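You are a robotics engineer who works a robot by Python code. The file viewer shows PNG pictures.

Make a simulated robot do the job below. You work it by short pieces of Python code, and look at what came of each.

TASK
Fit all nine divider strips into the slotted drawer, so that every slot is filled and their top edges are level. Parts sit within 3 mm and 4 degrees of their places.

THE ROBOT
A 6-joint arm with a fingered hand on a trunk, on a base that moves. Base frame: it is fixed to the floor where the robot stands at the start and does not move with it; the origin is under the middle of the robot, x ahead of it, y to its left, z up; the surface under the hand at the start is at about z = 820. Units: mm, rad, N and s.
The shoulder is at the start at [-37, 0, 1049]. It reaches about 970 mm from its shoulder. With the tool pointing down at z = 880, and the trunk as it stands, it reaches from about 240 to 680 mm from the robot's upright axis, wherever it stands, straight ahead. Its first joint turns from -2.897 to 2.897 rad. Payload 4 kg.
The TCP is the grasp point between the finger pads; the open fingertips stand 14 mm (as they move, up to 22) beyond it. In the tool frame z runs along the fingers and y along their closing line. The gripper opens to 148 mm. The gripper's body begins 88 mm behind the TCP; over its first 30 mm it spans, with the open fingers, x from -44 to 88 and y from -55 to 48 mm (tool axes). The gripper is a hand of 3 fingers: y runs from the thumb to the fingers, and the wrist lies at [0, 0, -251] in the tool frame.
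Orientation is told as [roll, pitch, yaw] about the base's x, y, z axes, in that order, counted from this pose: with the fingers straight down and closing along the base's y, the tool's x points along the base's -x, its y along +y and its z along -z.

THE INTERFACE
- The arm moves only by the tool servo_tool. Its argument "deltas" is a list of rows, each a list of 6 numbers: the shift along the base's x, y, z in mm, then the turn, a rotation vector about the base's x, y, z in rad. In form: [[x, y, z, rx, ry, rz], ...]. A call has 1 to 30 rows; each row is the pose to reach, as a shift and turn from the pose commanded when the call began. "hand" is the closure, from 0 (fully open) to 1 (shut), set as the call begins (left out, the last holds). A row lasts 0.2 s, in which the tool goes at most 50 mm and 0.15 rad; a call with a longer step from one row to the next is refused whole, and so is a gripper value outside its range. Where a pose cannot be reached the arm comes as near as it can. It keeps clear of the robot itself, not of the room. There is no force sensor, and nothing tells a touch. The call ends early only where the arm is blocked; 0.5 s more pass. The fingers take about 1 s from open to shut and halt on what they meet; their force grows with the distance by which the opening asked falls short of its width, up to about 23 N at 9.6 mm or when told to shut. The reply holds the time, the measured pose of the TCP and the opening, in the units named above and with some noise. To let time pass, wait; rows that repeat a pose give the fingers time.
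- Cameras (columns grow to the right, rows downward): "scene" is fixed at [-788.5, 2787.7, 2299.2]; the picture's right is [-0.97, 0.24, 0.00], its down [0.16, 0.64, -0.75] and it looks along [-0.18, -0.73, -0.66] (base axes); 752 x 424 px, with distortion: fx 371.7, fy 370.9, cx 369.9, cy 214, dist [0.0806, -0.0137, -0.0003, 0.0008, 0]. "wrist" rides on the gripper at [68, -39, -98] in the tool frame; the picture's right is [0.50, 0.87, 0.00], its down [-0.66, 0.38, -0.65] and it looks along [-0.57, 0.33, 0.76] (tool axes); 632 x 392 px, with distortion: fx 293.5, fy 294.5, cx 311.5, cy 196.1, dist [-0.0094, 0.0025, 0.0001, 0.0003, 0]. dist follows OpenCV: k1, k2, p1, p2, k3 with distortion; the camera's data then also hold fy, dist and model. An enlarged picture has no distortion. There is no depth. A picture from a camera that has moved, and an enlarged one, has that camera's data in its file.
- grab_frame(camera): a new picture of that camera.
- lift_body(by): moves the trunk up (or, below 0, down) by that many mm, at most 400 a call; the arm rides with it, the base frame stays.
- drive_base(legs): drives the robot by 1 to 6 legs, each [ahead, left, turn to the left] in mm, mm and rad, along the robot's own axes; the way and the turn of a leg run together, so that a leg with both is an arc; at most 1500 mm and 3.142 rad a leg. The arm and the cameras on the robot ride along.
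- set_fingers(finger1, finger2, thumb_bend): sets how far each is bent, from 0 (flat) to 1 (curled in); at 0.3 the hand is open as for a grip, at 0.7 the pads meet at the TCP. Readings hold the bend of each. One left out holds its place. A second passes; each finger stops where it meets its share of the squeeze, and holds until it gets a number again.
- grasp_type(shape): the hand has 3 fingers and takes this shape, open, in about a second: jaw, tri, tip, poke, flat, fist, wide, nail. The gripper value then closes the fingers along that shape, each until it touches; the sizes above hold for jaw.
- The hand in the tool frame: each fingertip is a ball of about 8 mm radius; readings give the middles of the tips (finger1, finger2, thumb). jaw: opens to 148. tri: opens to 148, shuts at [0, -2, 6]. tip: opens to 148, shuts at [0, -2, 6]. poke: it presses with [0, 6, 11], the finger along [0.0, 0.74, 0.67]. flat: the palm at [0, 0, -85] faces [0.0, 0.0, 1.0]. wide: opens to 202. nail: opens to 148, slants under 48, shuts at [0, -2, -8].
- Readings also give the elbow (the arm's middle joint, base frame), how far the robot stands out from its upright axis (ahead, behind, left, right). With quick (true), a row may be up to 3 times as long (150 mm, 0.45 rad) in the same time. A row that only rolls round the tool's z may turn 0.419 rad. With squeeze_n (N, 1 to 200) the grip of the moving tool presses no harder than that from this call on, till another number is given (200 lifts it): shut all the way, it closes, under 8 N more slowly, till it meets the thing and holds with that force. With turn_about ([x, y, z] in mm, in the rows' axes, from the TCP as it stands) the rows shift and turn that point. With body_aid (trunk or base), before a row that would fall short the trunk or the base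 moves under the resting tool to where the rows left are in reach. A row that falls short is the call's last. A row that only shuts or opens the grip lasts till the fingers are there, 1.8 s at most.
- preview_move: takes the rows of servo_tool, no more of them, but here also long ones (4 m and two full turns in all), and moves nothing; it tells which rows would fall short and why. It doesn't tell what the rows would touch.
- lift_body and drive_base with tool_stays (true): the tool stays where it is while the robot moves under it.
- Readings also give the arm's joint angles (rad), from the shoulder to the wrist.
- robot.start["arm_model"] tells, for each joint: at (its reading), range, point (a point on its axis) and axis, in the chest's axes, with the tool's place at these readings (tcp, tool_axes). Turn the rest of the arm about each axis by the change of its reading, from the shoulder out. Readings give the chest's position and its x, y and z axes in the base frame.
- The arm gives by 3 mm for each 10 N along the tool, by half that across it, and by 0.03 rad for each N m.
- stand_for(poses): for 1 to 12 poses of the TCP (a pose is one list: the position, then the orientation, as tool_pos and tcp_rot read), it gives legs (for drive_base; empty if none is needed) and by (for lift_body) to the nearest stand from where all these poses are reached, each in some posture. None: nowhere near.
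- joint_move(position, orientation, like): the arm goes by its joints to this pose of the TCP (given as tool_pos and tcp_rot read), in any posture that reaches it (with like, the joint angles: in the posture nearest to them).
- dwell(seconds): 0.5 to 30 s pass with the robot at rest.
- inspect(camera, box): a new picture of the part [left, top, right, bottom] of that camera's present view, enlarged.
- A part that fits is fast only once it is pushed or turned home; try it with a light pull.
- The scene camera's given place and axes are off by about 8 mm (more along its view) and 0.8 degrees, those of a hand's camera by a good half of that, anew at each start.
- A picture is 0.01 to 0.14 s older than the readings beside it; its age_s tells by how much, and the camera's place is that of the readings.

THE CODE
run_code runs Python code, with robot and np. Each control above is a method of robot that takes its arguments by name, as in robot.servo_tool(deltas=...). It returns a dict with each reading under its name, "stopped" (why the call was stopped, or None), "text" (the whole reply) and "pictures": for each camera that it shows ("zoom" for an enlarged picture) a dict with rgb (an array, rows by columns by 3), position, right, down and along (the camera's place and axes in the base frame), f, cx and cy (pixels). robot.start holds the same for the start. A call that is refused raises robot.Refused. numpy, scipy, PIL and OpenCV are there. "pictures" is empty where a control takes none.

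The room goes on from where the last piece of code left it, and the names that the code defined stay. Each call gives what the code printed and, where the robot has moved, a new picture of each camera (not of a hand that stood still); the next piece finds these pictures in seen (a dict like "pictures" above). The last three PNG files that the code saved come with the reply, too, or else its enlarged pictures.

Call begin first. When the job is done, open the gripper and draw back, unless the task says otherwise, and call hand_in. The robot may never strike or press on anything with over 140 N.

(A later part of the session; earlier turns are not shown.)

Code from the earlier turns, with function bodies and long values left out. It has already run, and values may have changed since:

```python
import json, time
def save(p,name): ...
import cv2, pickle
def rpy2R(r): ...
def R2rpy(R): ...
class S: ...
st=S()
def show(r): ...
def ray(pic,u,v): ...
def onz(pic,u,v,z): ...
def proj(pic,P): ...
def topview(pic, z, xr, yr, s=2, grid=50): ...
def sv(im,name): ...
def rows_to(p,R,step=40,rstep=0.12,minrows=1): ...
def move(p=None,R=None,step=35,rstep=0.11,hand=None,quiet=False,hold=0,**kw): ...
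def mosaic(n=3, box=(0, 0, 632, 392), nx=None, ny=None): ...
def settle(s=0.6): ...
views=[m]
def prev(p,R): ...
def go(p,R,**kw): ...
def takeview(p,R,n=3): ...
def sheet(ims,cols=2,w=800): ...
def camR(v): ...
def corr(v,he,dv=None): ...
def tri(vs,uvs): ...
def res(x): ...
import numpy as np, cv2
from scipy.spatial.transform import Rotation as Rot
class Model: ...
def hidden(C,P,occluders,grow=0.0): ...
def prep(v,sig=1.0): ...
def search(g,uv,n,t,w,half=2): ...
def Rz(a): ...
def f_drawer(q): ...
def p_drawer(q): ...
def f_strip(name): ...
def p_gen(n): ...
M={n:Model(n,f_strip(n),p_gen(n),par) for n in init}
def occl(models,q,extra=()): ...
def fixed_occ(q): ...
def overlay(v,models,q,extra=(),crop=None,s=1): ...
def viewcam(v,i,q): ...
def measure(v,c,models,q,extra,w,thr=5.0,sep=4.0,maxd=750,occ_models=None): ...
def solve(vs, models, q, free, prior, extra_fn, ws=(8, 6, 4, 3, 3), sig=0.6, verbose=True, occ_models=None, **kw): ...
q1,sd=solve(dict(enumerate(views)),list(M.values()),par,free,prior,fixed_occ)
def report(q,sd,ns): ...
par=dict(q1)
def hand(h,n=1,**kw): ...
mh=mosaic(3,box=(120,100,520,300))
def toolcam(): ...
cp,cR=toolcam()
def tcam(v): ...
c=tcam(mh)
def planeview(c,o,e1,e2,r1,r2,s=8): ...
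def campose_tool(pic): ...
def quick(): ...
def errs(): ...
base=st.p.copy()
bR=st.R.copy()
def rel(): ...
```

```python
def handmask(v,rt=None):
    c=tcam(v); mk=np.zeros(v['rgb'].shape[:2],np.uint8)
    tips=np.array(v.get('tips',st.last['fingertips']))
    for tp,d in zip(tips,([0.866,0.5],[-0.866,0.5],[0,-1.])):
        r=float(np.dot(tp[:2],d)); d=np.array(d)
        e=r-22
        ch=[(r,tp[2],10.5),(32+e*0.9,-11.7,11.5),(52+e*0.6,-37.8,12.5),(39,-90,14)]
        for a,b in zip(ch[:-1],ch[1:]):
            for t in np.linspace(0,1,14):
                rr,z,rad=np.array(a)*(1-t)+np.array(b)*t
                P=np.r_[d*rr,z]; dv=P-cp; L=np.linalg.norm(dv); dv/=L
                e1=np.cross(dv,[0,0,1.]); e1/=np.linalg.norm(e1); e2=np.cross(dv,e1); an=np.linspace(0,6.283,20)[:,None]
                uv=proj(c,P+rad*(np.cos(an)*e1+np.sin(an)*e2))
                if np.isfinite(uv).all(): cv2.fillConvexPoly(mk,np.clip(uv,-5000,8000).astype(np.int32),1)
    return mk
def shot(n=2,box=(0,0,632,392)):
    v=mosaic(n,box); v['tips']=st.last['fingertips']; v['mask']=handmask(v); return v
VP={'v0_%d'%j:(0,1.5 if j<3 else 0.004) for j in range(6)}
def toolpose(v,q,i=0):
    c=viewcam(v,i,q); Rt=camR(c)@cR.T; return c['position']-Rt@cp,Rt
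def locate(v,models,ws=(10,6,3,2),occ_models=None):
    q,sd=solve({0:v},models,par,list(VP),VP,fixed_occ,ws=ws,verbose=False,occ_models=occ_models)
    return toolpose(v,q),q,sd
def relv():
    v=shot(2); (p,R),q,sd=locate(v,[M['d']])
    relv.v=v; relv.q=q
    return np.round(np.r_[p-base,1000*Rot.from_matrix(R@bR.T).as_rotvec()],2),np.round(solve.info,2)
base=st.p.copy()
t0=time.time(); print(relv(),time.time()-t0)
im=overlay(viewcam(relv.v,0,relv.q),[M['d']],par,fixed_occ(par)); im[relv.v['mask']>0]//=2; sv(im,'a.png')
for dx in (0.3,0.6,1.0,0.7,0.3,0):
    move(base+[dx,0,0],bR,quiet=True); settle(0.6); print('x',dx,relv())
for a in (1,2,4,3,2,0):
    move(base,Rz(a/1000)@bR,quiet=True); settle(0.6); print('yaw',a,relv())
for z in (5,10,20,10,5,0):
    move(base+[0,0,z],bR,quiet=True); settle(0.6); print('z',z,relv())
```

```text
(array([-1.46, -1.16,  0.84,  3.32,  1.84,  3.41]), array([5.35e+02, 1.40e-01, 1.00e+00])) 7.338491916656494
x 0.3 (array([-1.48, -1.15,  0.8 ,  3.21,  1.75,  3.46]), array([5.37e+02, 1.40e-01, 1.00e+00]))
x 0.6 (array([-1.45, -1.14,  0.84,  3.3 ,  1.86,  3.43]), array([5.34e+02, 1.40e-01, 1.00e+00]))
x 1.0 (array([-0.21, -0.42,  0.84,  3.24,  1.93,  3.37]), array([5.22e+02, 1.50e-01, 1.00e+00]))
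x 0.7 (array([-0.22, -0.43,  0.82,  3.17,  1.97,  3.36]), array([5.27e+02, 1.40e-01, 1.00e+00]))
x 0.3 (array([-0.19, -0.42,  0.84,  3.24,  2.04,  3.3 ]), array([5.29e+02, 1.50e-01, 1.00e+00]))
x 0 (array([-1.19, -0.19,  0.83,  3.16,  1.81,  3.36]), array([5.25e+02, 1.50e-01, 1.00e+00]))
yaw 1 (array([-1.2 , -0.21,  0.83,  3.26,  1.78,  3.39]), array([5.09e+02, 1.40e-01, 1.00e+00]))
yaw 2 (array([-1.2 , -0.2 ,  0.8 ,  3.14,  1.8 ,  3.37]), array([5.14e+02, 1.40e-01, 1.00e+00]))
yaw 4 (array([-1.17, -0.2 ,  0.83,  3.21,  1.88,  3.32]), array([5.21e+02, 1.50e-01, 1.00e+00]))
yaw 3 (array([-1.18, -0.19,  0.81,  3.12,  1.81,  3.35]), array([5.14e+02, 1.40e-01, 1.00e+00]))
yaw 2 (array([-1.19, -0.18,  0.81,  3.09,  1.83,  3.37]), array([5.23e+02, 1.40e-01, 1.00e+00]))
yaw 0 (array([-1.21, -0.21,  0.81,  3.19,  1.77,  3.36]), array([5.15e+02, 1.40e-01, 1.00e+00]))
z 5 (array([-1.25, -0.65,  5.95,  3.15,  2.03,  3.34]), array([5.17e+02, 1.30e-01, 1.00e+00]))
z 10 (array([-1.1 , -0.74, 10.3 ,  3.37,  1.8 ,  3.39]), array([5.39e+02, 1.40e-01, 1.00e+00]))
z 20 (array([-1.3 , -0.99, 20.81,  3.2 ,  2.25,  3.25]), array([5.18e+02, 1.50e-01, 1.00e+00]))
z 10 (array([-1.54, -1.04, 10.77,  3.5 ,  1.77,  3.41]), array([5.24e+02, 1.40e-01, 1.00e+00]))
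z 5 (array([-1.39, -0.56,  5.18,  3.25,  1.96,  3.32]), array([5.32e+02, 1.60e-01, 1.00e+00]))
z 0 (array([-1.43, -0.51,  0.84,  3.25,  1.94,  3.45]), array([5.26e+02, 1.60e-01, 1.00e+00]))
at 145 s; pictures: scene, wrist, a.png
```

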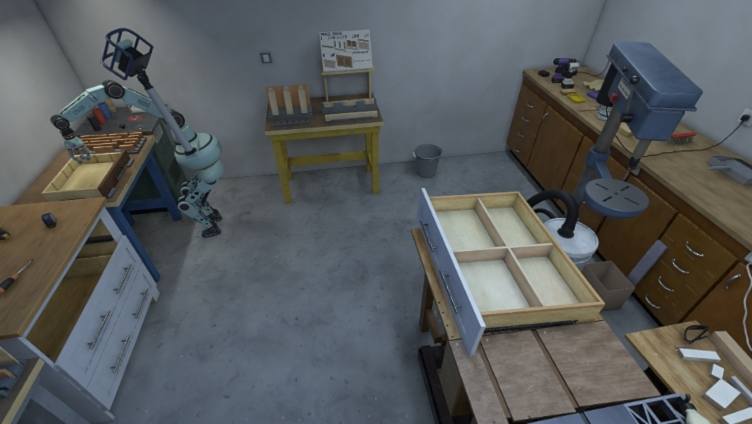

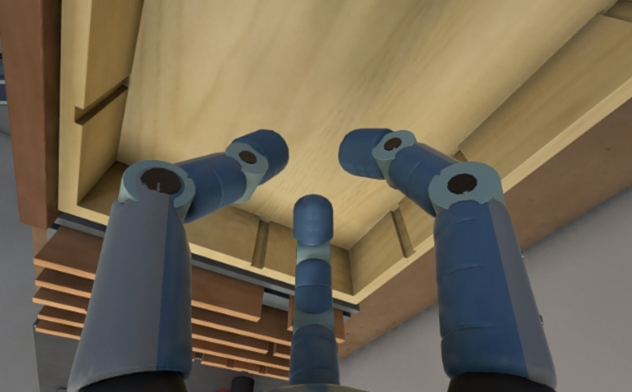

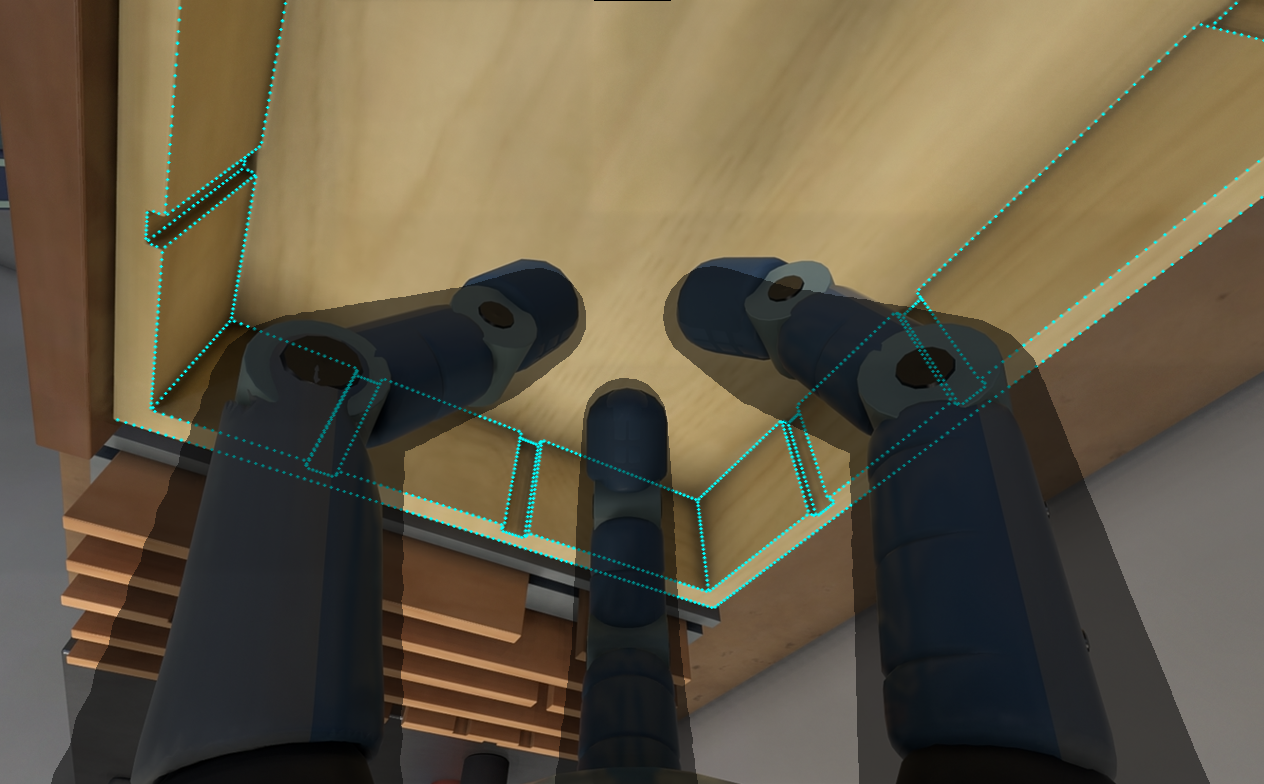

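```python
np.set_printoptions(suppress=True,linewidth=200)
def seq(poses,hand=None,**kw):
    rows=[list(map(float,np.r_[np.asarray(p)-st.p,Rot.from_matrix(R@st.R.T).as_rotvec()])) for p,R in poses]
    a=dict(deltas=rows,**kw)
    if hand is not None: a['hand']=float(hand)
    r=robot.servo_tool(**a); st.last=r; st.p=np.array(poses[-1][0],float); st.R=poses[-1][1].copy()
    if r['stopped']:
        print('STOPPED',r['text']); st.p=np.array(r['tool_pos']); st.R=rpy2R(r['tcp_rot'])
    return r
for a,dx in ((0,0),(0,0),(0,0),(1,0.3),(2,0.6),(3,0.9),(-2,0),(-4,0)):
    seq([(base+[0,0,4],Rz(0.025)@bR)]*2+[(base+[dx,0,0],Rz(a/1000)@bR)]*2); settle(0.6); print('yaw',a,'dx',dx,relv()[0])
for a,dx in ((0,0),(0,0),(2,0.6)):
    seq([(base+[0,0,4],Rz(-0.025)@bR)]*2+[(base+[dx,0,0],Rz(a/1000)@bR)]*2); settle(0.6); print('from below: yaw',a,'dx',dx,relv()[0])
```

```text
yaw 0 dx 0 [-1.44 -0.56  0.67  3.4   1.65  3.62]
yaw 0 dx 0 [-1.51 -0.64  0.95  3.54  1.37  3.86]
yaw 0 dx 0 [-1.61 -0.73  0.64  3.69  1.21  4.01]
yaw 1 dx 0.3 [-0.74 -1.04  0.87  3.69  1.02  4.26]
yaw 2 dx 0.6 [-0.88 -1.09  1.    3.62  0.79  4.46]
yaw 3 dx 0.9 [-0.43 -1.29  0.96  3.57  0.64  4.63]
yaw -2 dx 0 [-1.1  -0.79  0.8   3.68  0.55 -1.03]
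yaw -4 dx 0 [-1.16 -0.78  0.5   3.64  0.49 -0.69]
from below: yaw 0 dx 0 [-1.2  -0.84  0.72  3.71  0.51  1.09]
from below: yaw 0 dx 0 [-1.24 -1.    0.91  3.77  0.24  0.87]
from below: yaw 2 dx 0.6 [-0.76 -1.15  0.42  3.66  0.14  0.54]
at 162 s; pictures: scene, wrist, 735_zoom.png, 736_zoom.png, 737_zoom.png
```

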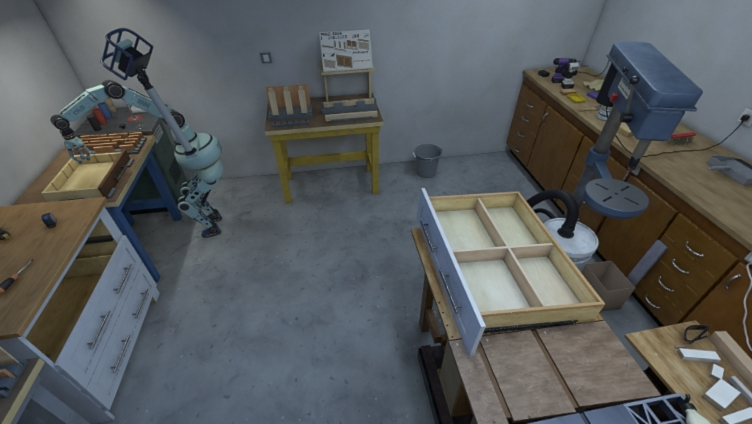

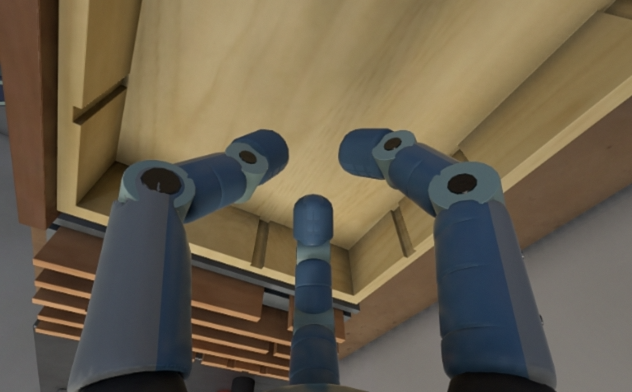

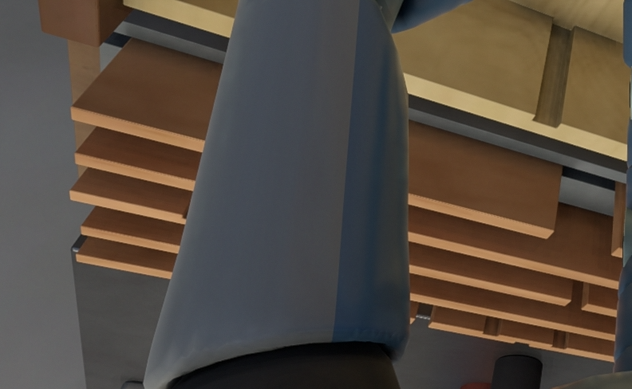

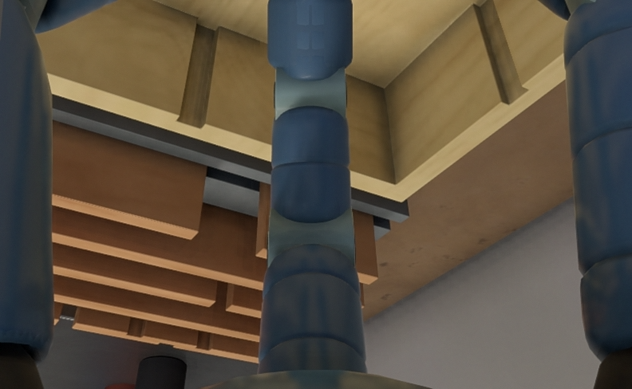

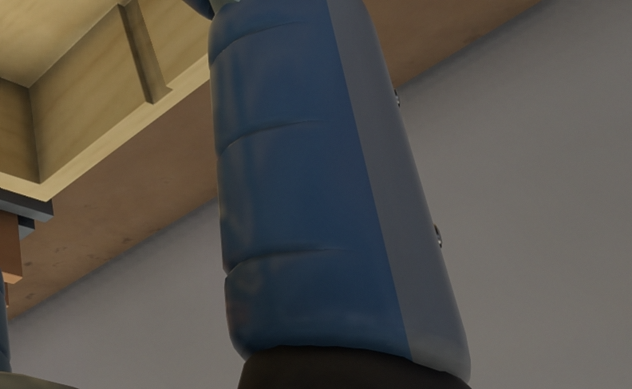

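```python
def shot1():
    v=dict(robot.grab_frame(camera='wrist')['pictures']['wrist']); v['tool_pos']=np.array(st.last['tool_pos']); v['tcp_rot']=np.array(st.last['tcp_rot']); v['tips']=st.last['fingertips']; v['mask']=handmask(v); return v
def rel1():
    v=shot1(); (p,R),q,sd=locate(v,[M['d']],ws=(5,3,2))
    return np.round(np.r_[p-base,1000*Rot.from_matrix(R@bR.T).as_rotvec()],2)
for a in list(range(2,26,2))+list(range(22,-12,-2)):
    move(base,Rz(a/1000)@bR,quiet=True); print('yaw',a,rel1(),st.last['joint angles'])
for dx in list(np.arange(0.4,4.1,0.4))+list(np.arange(3.6,-0.1,-0.4)):
    move(base+[dx,0,0],None,quiet=True); print('x',round(dx,1),rel1(),st.last['joint angles'])
sv(np.zeros((8,8,3),np.uint8),'a.png')
```

```text
yaw 2 [-0.56 -1.12  0.49  3.18  0.22  0.99] [-0.527, 0.489, 0.0, 1.339, -0.096, 1.161, 0.661]
yaw 4 [-0.56 -1.02  0.47  2.96  0.13  0.65] [-0.527, 0.489, 0.0, 1.339, -0.096, 1.161, 0.661]
yaw 6 [-1.76 -1.12  0.47  3.97 -0.92  5.48] [-0.527, 0.485, 0.0, 1.342, -0.096, 1.159, 0.654]
yaw 8 [-1.58 -0.88  0.48  3.21 -0.28 10.06] [-0.527, 0.485, 0.0, 1.342, -0.096, 1.159, 0.654]
yaw 10 [-1.63 -0.94  0.48  3.35 -0.39  9.91] [-0.527, 0.487, 0.0, 1.342, -0.096, 1.159, 0.654]
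yaw 12 [-1.62 -1.    0.48  3.44 -0.24  9.94] [-0.527, 0.487, 0.0, 1.342, -0.096, 1.159, 0.654]
yaw 14 [-1.58 -0.97  0.49  3.43 -0.1   9.87] [-0.527, 0.487, 0.0, 1.342, -0.096, 1.159, 0.654]
yaw 16 [-0.49 -0.18  0.35  2.71  0.22 18.38] [-0.527, 0.489, 0.0, 1.337, -0.096, 1.161, 0.646]
yaw 18 [-0.86 -0.46  0.63  2.87  0.11 18.09] [-0.527, 0.489, 0.0, 1.337, -0.096, 1.161, 0.646]
yaw 20 [-0.8  -0.46  0.64  2.96  0.26 18.08] [-0.527, 0.489, 0.0, 1.337, -0.096, 1.161, 0.646]
yaw 22 [-0.79 -0.43  0.63  2.86  0.24 18.03] [-0.527, 0.489, 0.0, 1.337, -0.096, 1.161, 0.646]
yaw 24 [-0.79 -0.44  0.62  2.96  0.19 18.03] [-0.527, 0.489, 0.0, 1.337, -0.096, 1.161, 0.646]
yaw 22 [-0.8  -0.41  0.59  2.77  0.12 17.96] [-0.527, 0.489, 0.0, 1.337, -0.096, 1.161, 0.646]
yaw 20 [-0.77 -0.38  0.61  2.75  0.23 17.92] [-0.527, 0.489, 0.0, 1.337, -0.096, 1.161, 0.646]
yaw 18 [-0.79 -0.46  0.62  2.95  0.29 18.07] [-0.527, 0.489, 0.0, 1.337, -0.096, 1.161, 0.646]
yaw 16 [-0.77 -0.4   0.62  2.81  0.3  17.89] [-0.527, 0.489, 0.0, 1.337, -0.096, 1.161, 0.646]
yaw 14 [-0.82 -0.43  0.6   2.84  0.11 18.01] [-0.527, 0.489, 0.0, 1.337, -0.096, 1.161, 0.646]
yaw 12 [-0.61 -0.33  0.63  2.63  1.01 13.11] [-0.527, 0.489, 0.0, 1.337, -0.096, 1.161, 0.654]
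yaw 10 [-0.75 -0.51  0.63  3.19  0.48  9.3 ] [-0.527, 0.489, 0.0, 1.337, -0.096, 1.161, 0.654]
yaw 8 [-0.73 -0.52  0.65  3.13  0.48  9.46] [-0.527, 0.489, 0.0, 1.337, -0.096, 1.161, 0.654]
yaw 6 [-0.75 -0.48  0.64  3.12  0.43  9.45] [-0.527, 0.489, 0.0, 1.337, -0.096, 1.161, 0.654]
yaw 4 [-0.71 -0.49  0.66  3.13  0.56  9.4 ] [-0.527, 0.489, 0.0, 1.337, -0.096, 1.161, 0.654]
yaw 2 [-0.71 -0.25  0.6   2.35  0.29  3.64] [-0.527, 0.489, 0.0, 1.337, -0.096, 1.161, 0.663]
yaw 0 [-0.85 -0.44  0.6   2.83 -0.29  0.29] [-0.527, 0.489, 0.0, 1.337, -0.096, 1.161, 0.663]
yaw -2 [-0.87 -0.43  0.6   2.83 -0.42  0.55] [-0.527, 0.489, 0.0, 1.337, -0.096, 1.161, 0.663]
yaw -4 [-0.88 -0.44  0.59  2.86 -0.36  0.66] [-0.527, 0.489, 0.0, 1.337, -0.096, 1.161, 0.663]
yaw -6 [-0.69 -0.33  0.59  2.44  0.33 -2.23] [-0.527, 0.489, 0.0, 1.337, -0.096, 1.161, 0.672]
yaw -8 [-0.84 -0.51  0.62  3.   -0.33 -7.95] [-0.527, 0.489, 0.0, 1.337, -0.096, 1.161, 0.672]
yaw -10 [-0.86 -0.49  0.63  2.91 -0.36 -8.04] [-0.527, 0.489, 0.0, 1.337, -0.096, 1.161, 0.672]
x 0.4 [-0.84 -0.5   0.62  2.96 -0.28 -7.9 ] [-0.527, 0.489, 0.0, 1.337, -0.096, 1.161, 0.672]
x 0.8 [-0.84 -0.47  0.61  2.86 -0.35 -7.94] [-0.527, 0.489, 0.0, 1.337, -0.096, 1.161, 0.672]
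x 1.2 [ 0.04 -0.54  0.76  2.63  0.18 -8.2 ] [-0.527, 0.49, 0.0, 1.333, -0.096, 1.162, 0.67]
x 1.6 [ 0.31 -0.66  0.68  2.74  0.66 -8.15] [-0.527, 0.49, 0.0, 1.333, -0.096, 1.162, 0.67]
x 2.0 [ 1.33 -0.08  0.83  2.77  0.45 -8.52] [-0.527, 0.494, 0.0, 1.326, -0.096, 1.166, 0.67]
x 2.4 [ 1.54  0.03  0.63  2.73  0.68 -8.1 ] [-0.527, 0.494, 0.0, 1.326, -0.096, 1.166, 0.67]
x 2.8 [ 1.49  0.06  0.65  2.79  0.28 -8.27] [-0.527, 0.494, 0.0, 1.326, -0.096, 1.166, 0.67]
x 3.2 [ 2.12 -0.22  0.72  3.06 -0.31 -8.02] [-0.525, 0.496, 0.0, 1.323, -0.094, 1.168, 0.668]
x 3.6 [ 2.29 -0.36  0.59  3.12 -0.33 -7.91] [-0.525, 0.496, 0.0, 1.323, -0.094, 1.168, 0.668]
x 4.0 [ 3.2  -0.51  0.72  3.04  0.36 -7.9 ] [-0.524, 0.499, 0.0, 1.319, -0.094, 1.169, 0.667]
x 3.6 [ 2.6  -0.44  0.55  3.37  0.05 -7.87] [-0.525, 0.496, 0.0, 1.323, -0.094, 1.166, 0.668]
x 3.2 [ 2.5  -0.25  0.61  2.96  0.16 -8.27] [-0.525, 0.496, 0.0, 1.323, -0.094, 1.166, 0.668]
x 2.8 [ 2.47 -0.31  0.59  3.05  0.29 -8.08] [-0.525, 0.496, 0.0, 1.323, -0.094, 1.166, 0.668]
x 2.4 [ 1.58 -0.35  0.57  3.86  0.11 -7.62] [-0.525, 0.494, 0.0, 1.326, -0.096, 1.164, 0.67]
x 2.0 [ 1.49 -0.31  0.68  3.87  0.35 -7.55] [-0.525, 0.494, 0.0, 1.326, -0.096, 1.164, 0.67]
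x 1.6 [ 1.45 -0.27  0.66  3.82  0.27 -7.55] [-0.525, 0.494, 0.0, 1.326, -0.096, 1.166, 0.67]
x 1.2 [ 0.3  -0.63  0.4   2.64 -0.55 -8.03] [-0.525, 0.49, 0.0, 1.335, -0.096, 1.161, 0.67]
x 0.8 [ 0.14 -0.81  0.52  2.81 -0.8  -7.86] [-0.525, 0.49, 0.0, 1.335, -0.096, 1.162, 0.67]
x 0.4 [-0.64 -0.63  0.48  2.89 -0.04 -7.85] [-0.527, 0.489, 0.0, 1.339, -0.096, 1.161, 0.672]
x 0.0 [-0.74 -0.54  0.6   2.83 -0.15 -8.06] [-0.527, 0.489, 0.0, 1.339, -0.096, 1.161, 0.672]
at 179 s; pictures: scene, wrist, a.png
```

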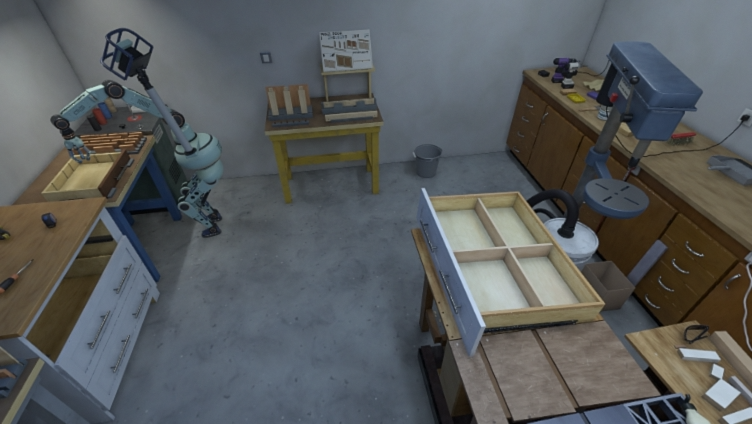

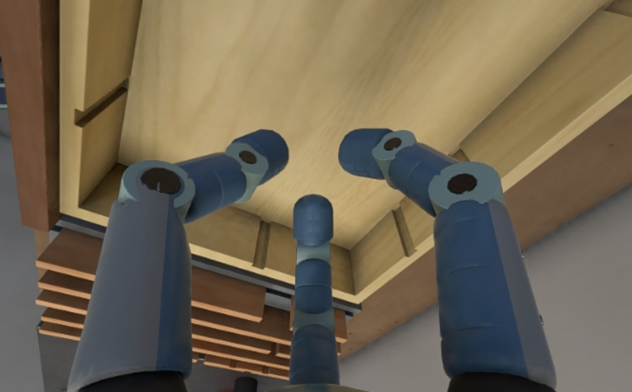

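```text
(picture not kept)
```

```python
def jmove(p,R):
    r=robot.joint_move(position=[float(x) for x in p],orientation=[float(x) for x in R2rpy(R)],like=st.last['joint angles']); st.last=r; st.p=np.array(p,float); st.R=R.copy()
    if r['stopped']: print('STOPPED',r['text'])
    return r
move(base+[0,0,20],bR); base=st.p.copy(); settle(0.6); print(rel1())
for a,dx in ((0,0),(2,0),(4,0),(6,0),(6,0.3),(6,0.6),(3,0.9),(0,0)):
    r=jmove(base+[dx,0,0],Rz(a/1000)@bR); t=r['t']; settle(0.6); print('yaw',a,'dx',dx,rel1(),t)
for z in (-3,-6,-10,0):
    move(base+[0,0,z],bR,quiet=True); settle(0.6); print('z',z,rel1())
sv(np.zeros((8,8,3),np.uint8),'a.png')
```

```text
cmd [480. 280. 990.] [ 0.     0.    -1.675] meas [479.8, 278.8, 990.6] [0.0, 0.004, -1.676] w 25.9
[-0.48 -0.67  0.9   2.86  0.26  0.61]
yaw 0 dx 0 [-0.39  0.21 -0.17  2.89 -0.41  0.76] 180.8
yaw 2 dx 0 [-0.39  0.17 -0.16  3.1  -0.39  0.84] 181.8
yaw 4 dx 0 [-0.42  0.18 -0.18  3.02 -0.53  0.85] 182.8
yaw 6 dx 0 [-0.23  0.39 -0.17  2.36  0.18  9.11] 183.9
yaw 6 dx 0.3 [-0.2   0.34 -0.14  2.51  0.33  9.09] 184.9
yaw 6 dx 0.6 [-0.22  0.38 -0.15  2.57  0.22  9.04] 185.9
yaw 3 dx 0.9 [-0.16  0.42 -0.15  2.38  0.49  8.96] 186.9
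yaw 0 dx 0 [-0.33  0.27 -0.15  2.73 -0.15  0.6 ] 187.9
z -3 [-0.26  0.31 -3.17  2.54 -0.02  0.37]
z -6 [-0.35  0.06 -6.12  3.39 -0.28  1.04]
z -10 [ -0.21   0.29 -10.21   2.63   0.18   0.5 ]
z 0 [-0.14  0.32 -0.24  2.25 -0.06  0.46]
at 193 s; pictures: scene, wrist, a.png
```

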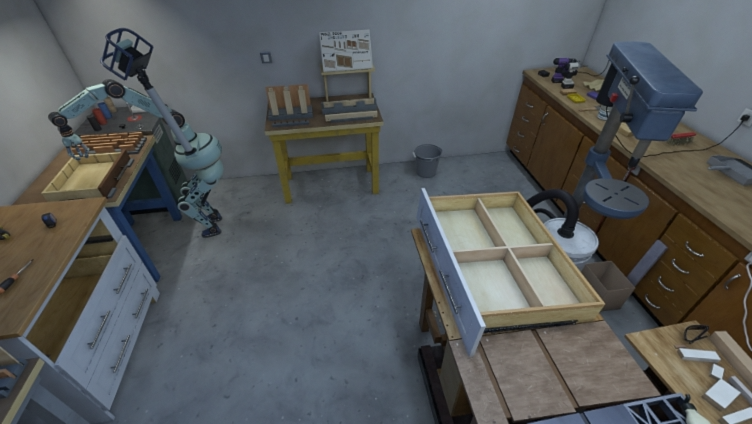

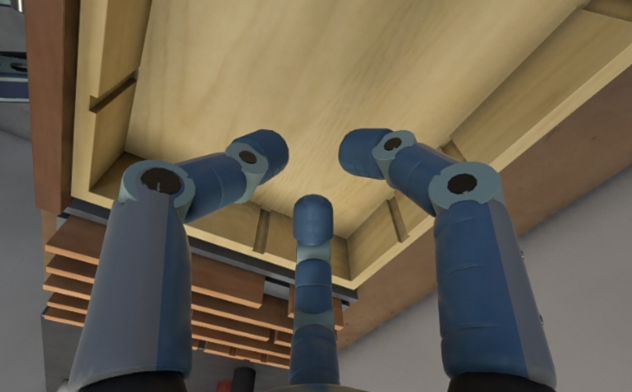

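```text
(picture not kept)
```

```python
def Rv(*v): return Rot.from_rotvec(np.array(v,float)).as_matrix()
for a,dx in ((0,0),(2,0.3),(4,0.6),(6,0.9),(3,0.45),(-3,-0.4),(0,0)):
    seq([(base+[dx,0,5],Rv(0,0.0349,0)@Rz(a/1000)@bR)]*2+[(base+[dx,0,0],Rz(a/1000)@bR)]*2); settle(0.6); print('yaw',a,'dx',dx,rel1())
for al in (0.05,0.05,0.05,-0.05,-0.05,-0.05):
    seq([(base,Rv(0.05,0,0)@bR)]*2+[(base,Rv(0.05,al,0)@bR)]*2+[(base,Rv(0,al,0)@bR)]*2+[(base,bR)]*2); settle(0.6); print('loop',al,rel1())
sv(np.zeros((8,8,3),np.uint8),'a.png')
```

```text
yaw 0 dx 0 [-0.67  0.74  0.31  0.8   0.16  0.87]
yaw 2 dx 0.3 [-0.6   0.81  0.47  4.78  2.5   1.55]
yaw 4 dx 0.6 [0.26 0.74 0.43 5.43 3.29 1.55]
yaw 6 dx 0.9 [-0.49  0.73 -0.07 -0.02  0.93  7.94]
yaw 3 dx 0.45 [-0.17  0.62  0.55  0.    2.24  7.55]
yaw -3 dx -0.4 [-1.17  0.64  0.51  0.7   2.25 -1.06]
yaw 0 dx 0 [-0.8   0.7   0.2   1.24  2.36 -0.87]
loop 0.05 [-0.84  1.12 -0.08  0.61  3.91 -2.79]
loop 0.05 [-0.8   1.12  0.13  0.47  6.37  3.34]
loop 0.05 [-1.06  0.92  0.49  4.54  2.9  -1.44]
loop -0.05 [-0.67  0.08  0.28  0.52 -1.51  3.05]
loop -0.05 [-0.68  0.54  0.4   1.62 -3.7  -1.5 ]
loop -0.05 [-0.81  1.1   0.04  3.23  1.79  1.33]
at 219 s; pictures: scene, wrist, a.png
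```

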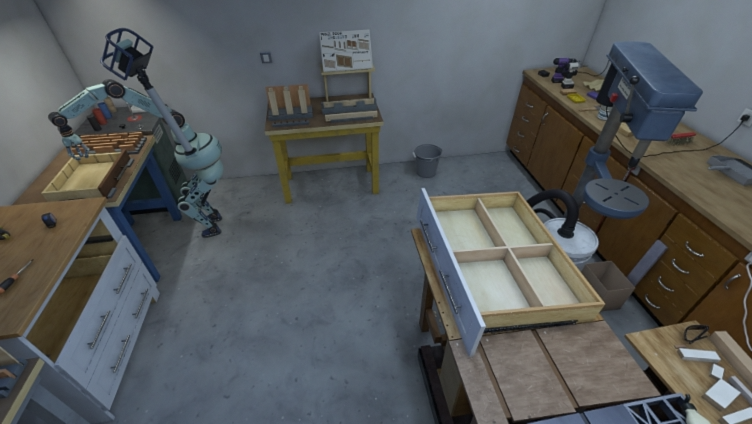

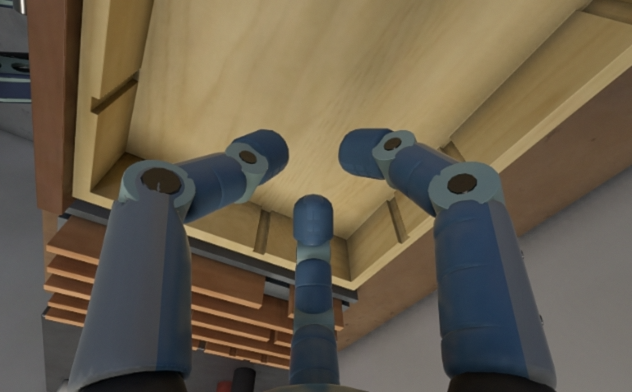

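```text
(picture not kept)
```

```python
rack=['A1','A2','A3','B1','B2','C','D1','D2','E']; placed=[]
def grip_pose(n,lx,yaw_tool,depth=9,yoff=-5.2):
    p,R=M[n].pose(par); Rt=rpy2R([0,0,yaw_tool]); top=p+R@np.array([lx,0,0])
    return top-Rt@np.array([0,yoff,-depth]),Rt
def loc_rack(n=2):
    v=shot(n); ms=[M[k] for k in rack]+[M['d']]
    (p,R),q,sd=locate(v,ms); loc_rack.v=v; loc_rack.q=q
    return p,R
def perr(p,R,pt,Rt): return np.round(np.r_[p-pt,1000*Rot.from_matrix(R@Rt.T).as_rotvec()],2)
gp,gR=grip_pose('E',8,-0.104); print(gp)
hand(0.79,3)
go([470,50,1010],[0,0,-0.9]); go(gp+[0,0,110],gR); go(gp+[0,0,35],gR); settle(0.6)
p,R=loc_rack(); print(perr(p,R,gp+[0,0,35],gR),solve.info)
sv(overlay(viewcam(loc_rack.v,0,loc_rack.q),[M[k] for k in rack],par,fixed_occ(par)),'a.png')
```

```text
[ 455.03408251 -191.22019646  876.85724982]
hand 0.79 w 29.6 [0.62, 0.62, 0.62] [[19.8, 11.9, 5.6], [-19.6, 12.9, 6.2], [0.0, -22.3, 6.1]] None
cmd [ 470.   50. 1010.] [ 0.   0.  -0.9] meas [469.3, 49.7, 1009.8] [0.004, 0.005, -0.901] w 29.5
cmd [ 455.  -191.2  986.9] [-0.     0.    -0.104] meas [454.9, -192.8, 987.3] [0.007, 0.003, -0.105] w 29.5
cmd [ 455.  -191.2  911.9] [ 0.     0.    -0.104] meas [454.6, -191.9, 912.7] [0.005, 0.002, -0.106] w 29.5
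[ 0.04  0.2  -0.19  4.79  1.92 -2.8 ] (726, np.float64(0.11129641864947398), np.float64(0.9986225895316805))
at 226 s; pictures: scene, wrist, a.png
```

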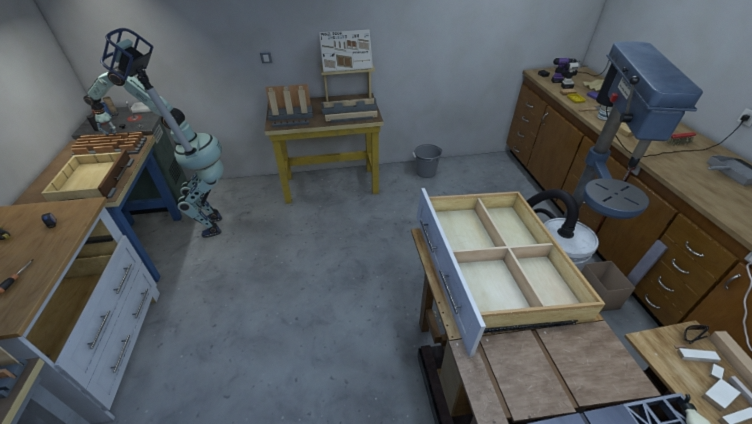

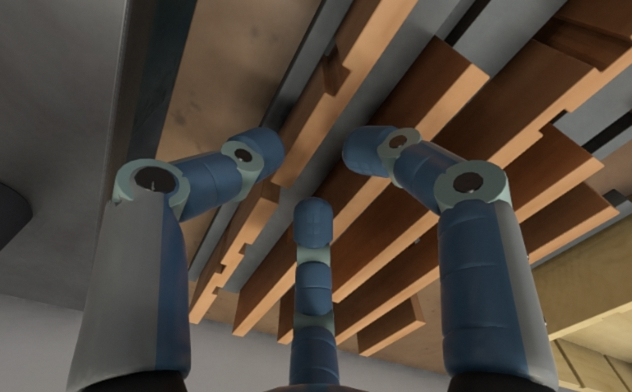

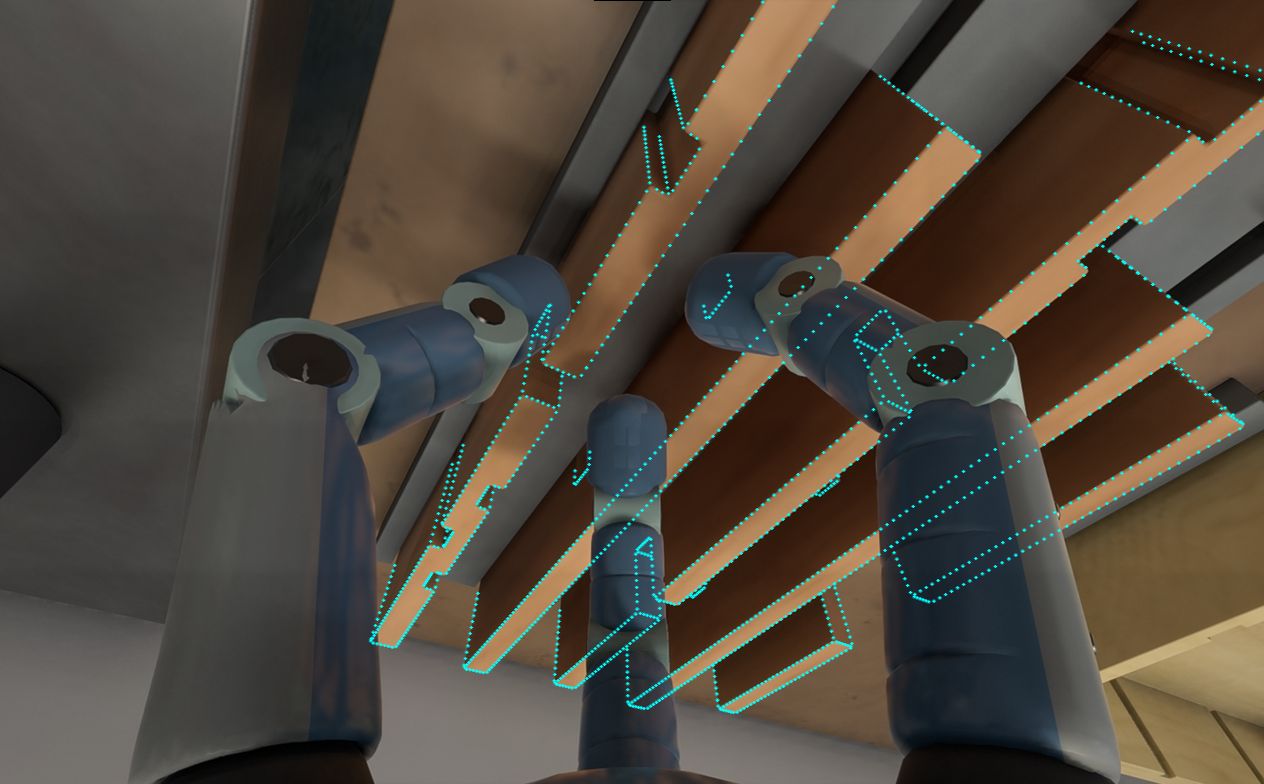

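```python
move(gp,gR,step=8); settle(0.6)
p,R=loc_rack(); print(perr(p,R,gp,gR),solve.info)
sv(overlay(viewcam(loc_rack.v,0,loc_rack.q),[M[k] for k in rack],par,fixed_occ(par)),'a.png')
def scene_zoom(P,w=60,name='b.png'):
    sc=robot.start['pictures']['scene']; u=proj(sc,np.array(P,float)); h=w*424/752
    z=robot.inspect(camera='scene',box=[int(u[0]-w/2),int(u[1]-h/2),int(u[0]+w/2),int(u[1]+h/2)])['pictures']['zoom']
    if name: save(z,name)
    return z
scene_zoom(gp+[0,0,20],80);
```

```text
cmd [ 455.  -191.2  876.9] [ 0.     0.    -0.104] meas [455.6, -191.4, 875.9] [0.003, 0.002, -0.106] w 29.5
[ 0.31  0.67 -0.36  4.72  1.45 -2.75] (514, np.float64(0.11923632246387891), np.float64(0.9980544747081712))
at 228 s; pictures: scene, wrist, a.png, b.png
```

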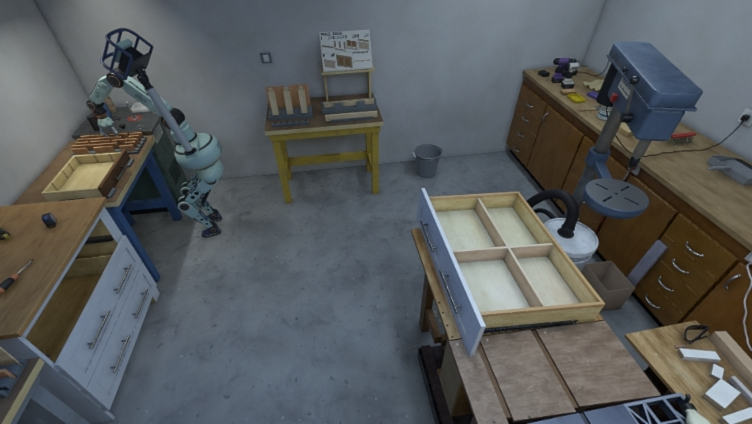

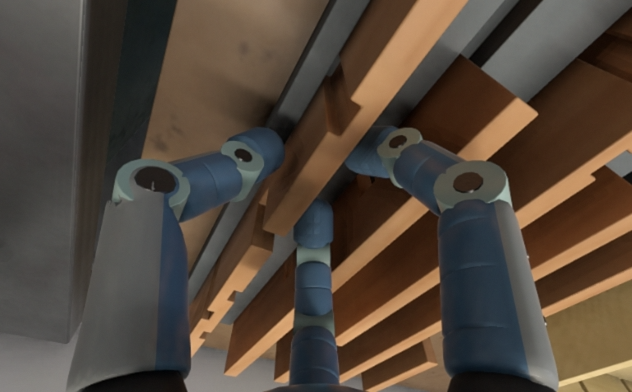

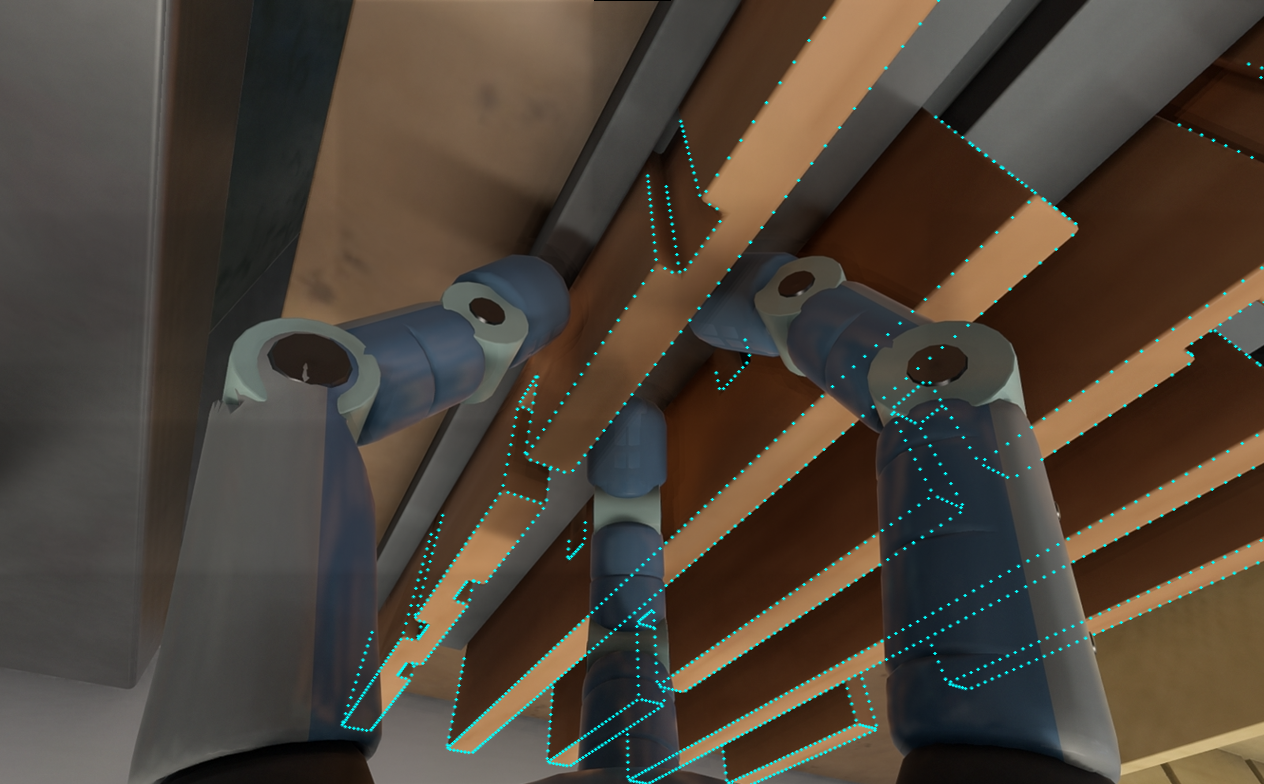

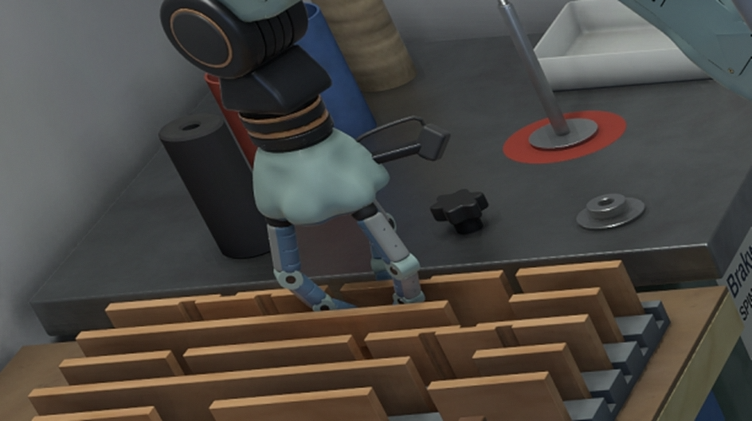

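```python
G=np.diag([1.,-1,-1])
SIX=('x','y','z','yaw','ro','pi')
def setpose(q,n,p,R):
    e=Rot.from_matrix(R).as_euler('xyz'); q.update({n+'x':p[0],n+'y':p[1],n+'z':p[2],n+'ro':e[0],n+'pi':e[1],n+'yaw':e[2]})
def gview(v):
    o=dict(v); Rg=G@cR; o.update(position=G@cp,right=Rg[:,0],down=Rg[:,1],along=Rg[:,2],tool_pos=np.zeros(3)); return o
def inhand(v,n,p0,R0_,ws=(14,8,4,2,2),extra_free=(),occ=()):
    # p0,R0_: strip pose in the tool frame
    q=dict(par); q.update({'he%d'%j:0. for j in range(6)}); setpose(q,n,G@p0,G@R0_)
    prep(v); gv=gview(v)
    pr={n+s:(q[n+s],2. if s in 'xyz' else 0.04) for s in SIX}
    q,sd=solve({0:gv},[M[n]],q,[n+s for s in SIX]+list(extra_free),pr,lambda q:list(occ),ws=ws,verbose=False,sep=3.0)
    p,R=M[n].pose(q); inhand.q=q; inhand.sd=sd; inhand.gv=gv; inhand.info=solve.info
    return G@p,G@R
def hstr(p,R):
    e=Rot.from_matrix(G@R).as_euler('xyz'); return 'p %s roll/pitch/yaw(mrad) %s'%(np.round(p,2),np.round(np.r_[e[:2],(e[2]+np.pi/2)%np.pi-np.pi/2]*1000,1))
ps,Rs=M['E'].pose(par); hp,hR=R.T@(ps-p),R.T@Rs; print('before',hstr(hp,hR))
hand(1.0,5); settle(0.6)
v=shot(2); hp,hR=inhand(v,'E',hp,hR); print('closed',hstr(hp,hR),inhand.info)
move(st.p+[0,0,30],step=5); settle(0.6); print(st.last['fingertips'])
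v=shot(3); hp,hR=inhand(v,'E',hp,hR); print('lifted',hstr(hp,hR),inhand.info); print({k:round(x,4) for k,x in inhand.sd.items()})
sv(overlay(inhand.gv,[M['E']],inhand.q),'a.png'); scene_zoom(gp+[0,0,20],80);
```

```text
before p [-7.76 -5.83 -9.4 ] roll/pitch/yaw(mrad) [6.3 2.1 2.8]
hand 1.0 w 12.7 [0.71, 0.71, 0.65] [[6.8, 5.1, 3.1], [-3.1, 5.5, 3.5], [0.1, -16.7, 6.3]] None
closed p [-8.37 -6.   -9.9 ] roll/pitch/yaw(mrad) [-41.1   2.3   3. ] (145, np.float64(0.10235015162770003), np.float64(1.0))
cmd [ 455.  -191.2  906.9] [ 0.     0.    -0.104] meas [455.9, -191.4, 906.1] [0.004, 0.003, -0.107] w 12.8
[[6.8, 5.1, 3.1], [-3.1, 5.5, 3.5], [-0.4, -16.9, 4.3]]
lifted p [-8.31 -6.89 -9.64] roll/pitch/yaw(mrad) [-55.    2.    3.2] (50, np.float64(0.044234135755461534), np.float64(1.0))
{'Ex': np.float64(0.6147), 'Ey': np.float64(0.5899), 'Ez': np.float64(1.3394), 'Eyaw': np.float64(0.0079), 'Ero': np.float64(0.0088), 'Epi': np.float64(0.0179)}
at 232 s; pictures: scene, wrist, a.png, b.png
```

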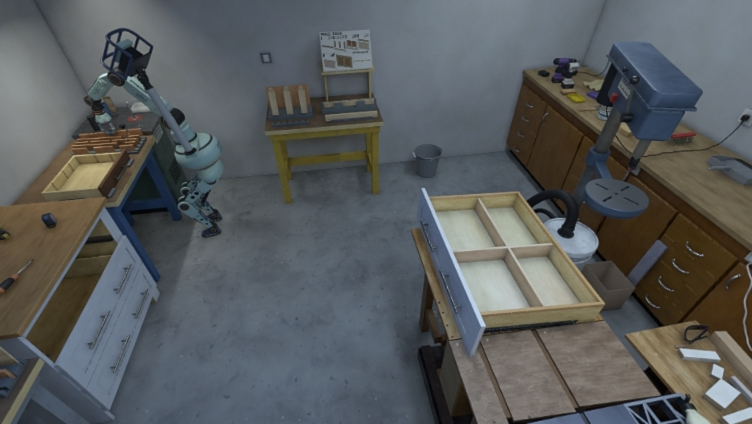

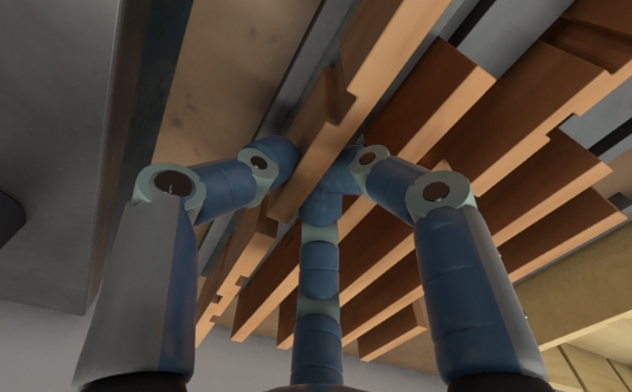

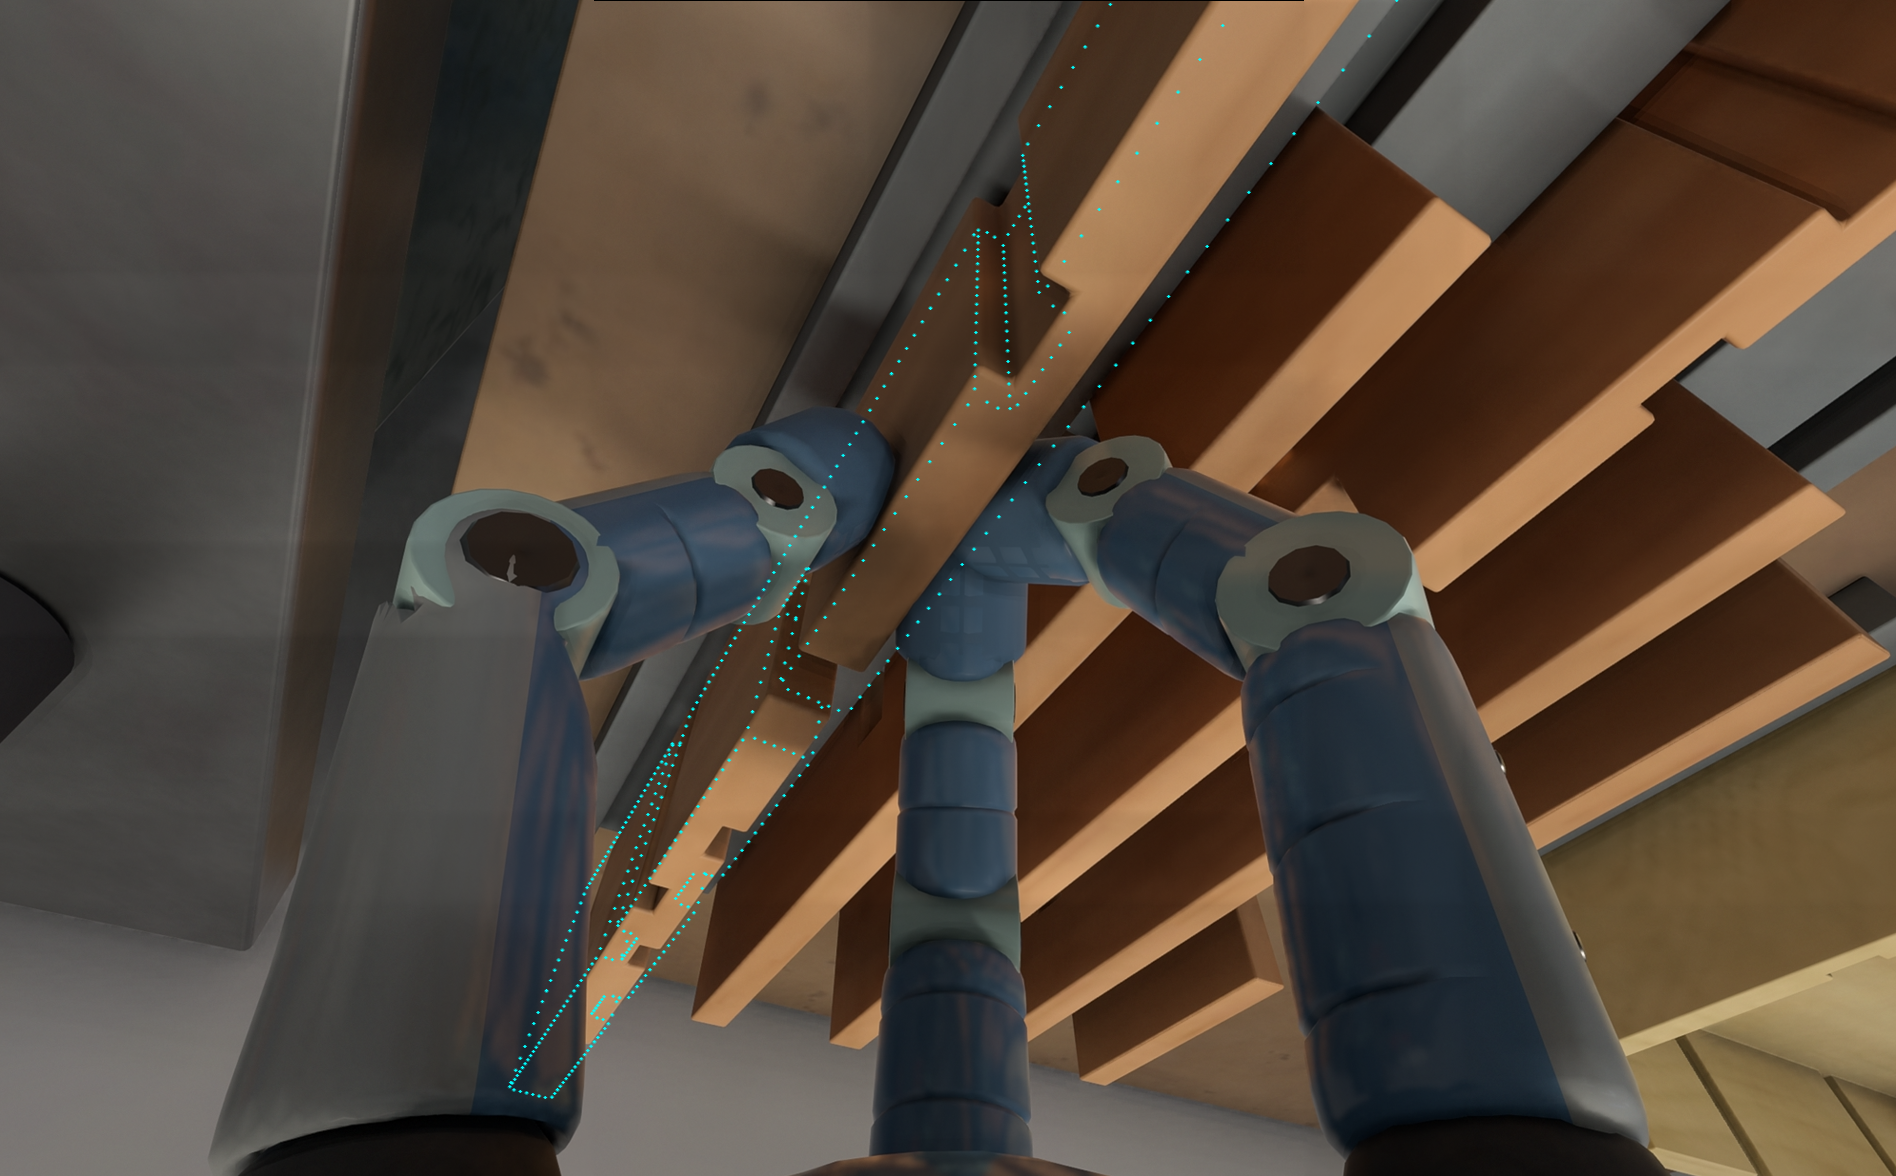

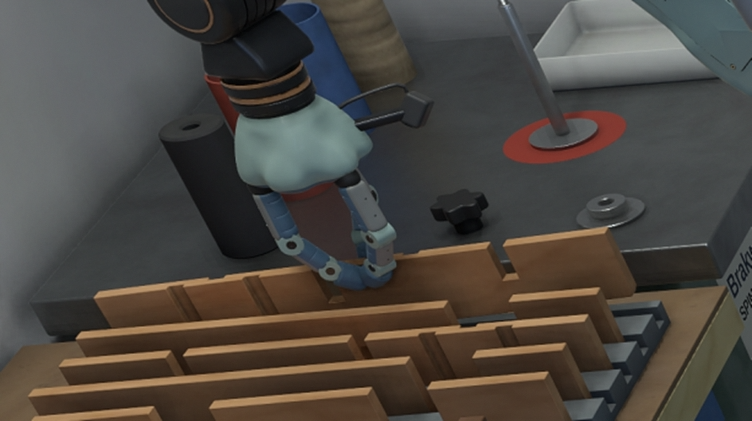

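```python
def inhand_multi(v,n,p0,R0_,tries,**kw):
    best=None
    for dp,drv in tries:
        try: p,R=inhand(v,n,p0+dp,Rv(*drv)@R0_,**kw)
        except Exception as e: continue
        sc=inhand.info[0]*inhand.info[2]
        if best is None or sc>best[0]: best=(sc,p,R)
    return inhand(v,n,best[1],best[2],ws=(3,2))
v['mask']=cv2.erode(v['mask'],np.ones((25,25),np.uint8))
hp,hR=inhand_multi(v,'E',hp,hR,[(np.array([0,dy,dz]),(rx,0,0)) for dy in (0,-2) for dz in (3,5,7) for rx in (0,0.06)],ws=(25,14,8,4,2))
print(hstr(hp,hR),inhand.info); print({k:round(float(x),4) for k,x in inhand.sd.items()})
hp,hR=inhand(v,'E',hp,hR,ws=(12,6,3,2),extra_free=['H']); print(hstr(hp,hR),inhand.info,inhand.q['H'],inhand.sd['H'])
sv(overlay(inhand.gv,[M['E']],inhand.q),'a.png')
```

```text
p [-7.42 -5.74 -2.1 ] roll/pitch/yaw(mrad) [-17.2 -34.3  27.4] (222, np.float64(0.07975021388760384), np.float64(1.0))
{'Ex': 0.1564, 'Ey': 0.0948, 'Ez': 0.2434, 'Eyaw': 0.0008, 'Ero': 0.0015, 'Epi': 0.002}
p [-7.26 -5.79 -2.24] roll/pitch/yaw(mrad) [-13.4 -35.2  27.7] (213, np.float64(0.07474914108229841), np.float64(1.0)) 58.579382321407344 1.3894753978005334
at 232 s; pictures: a.png
```

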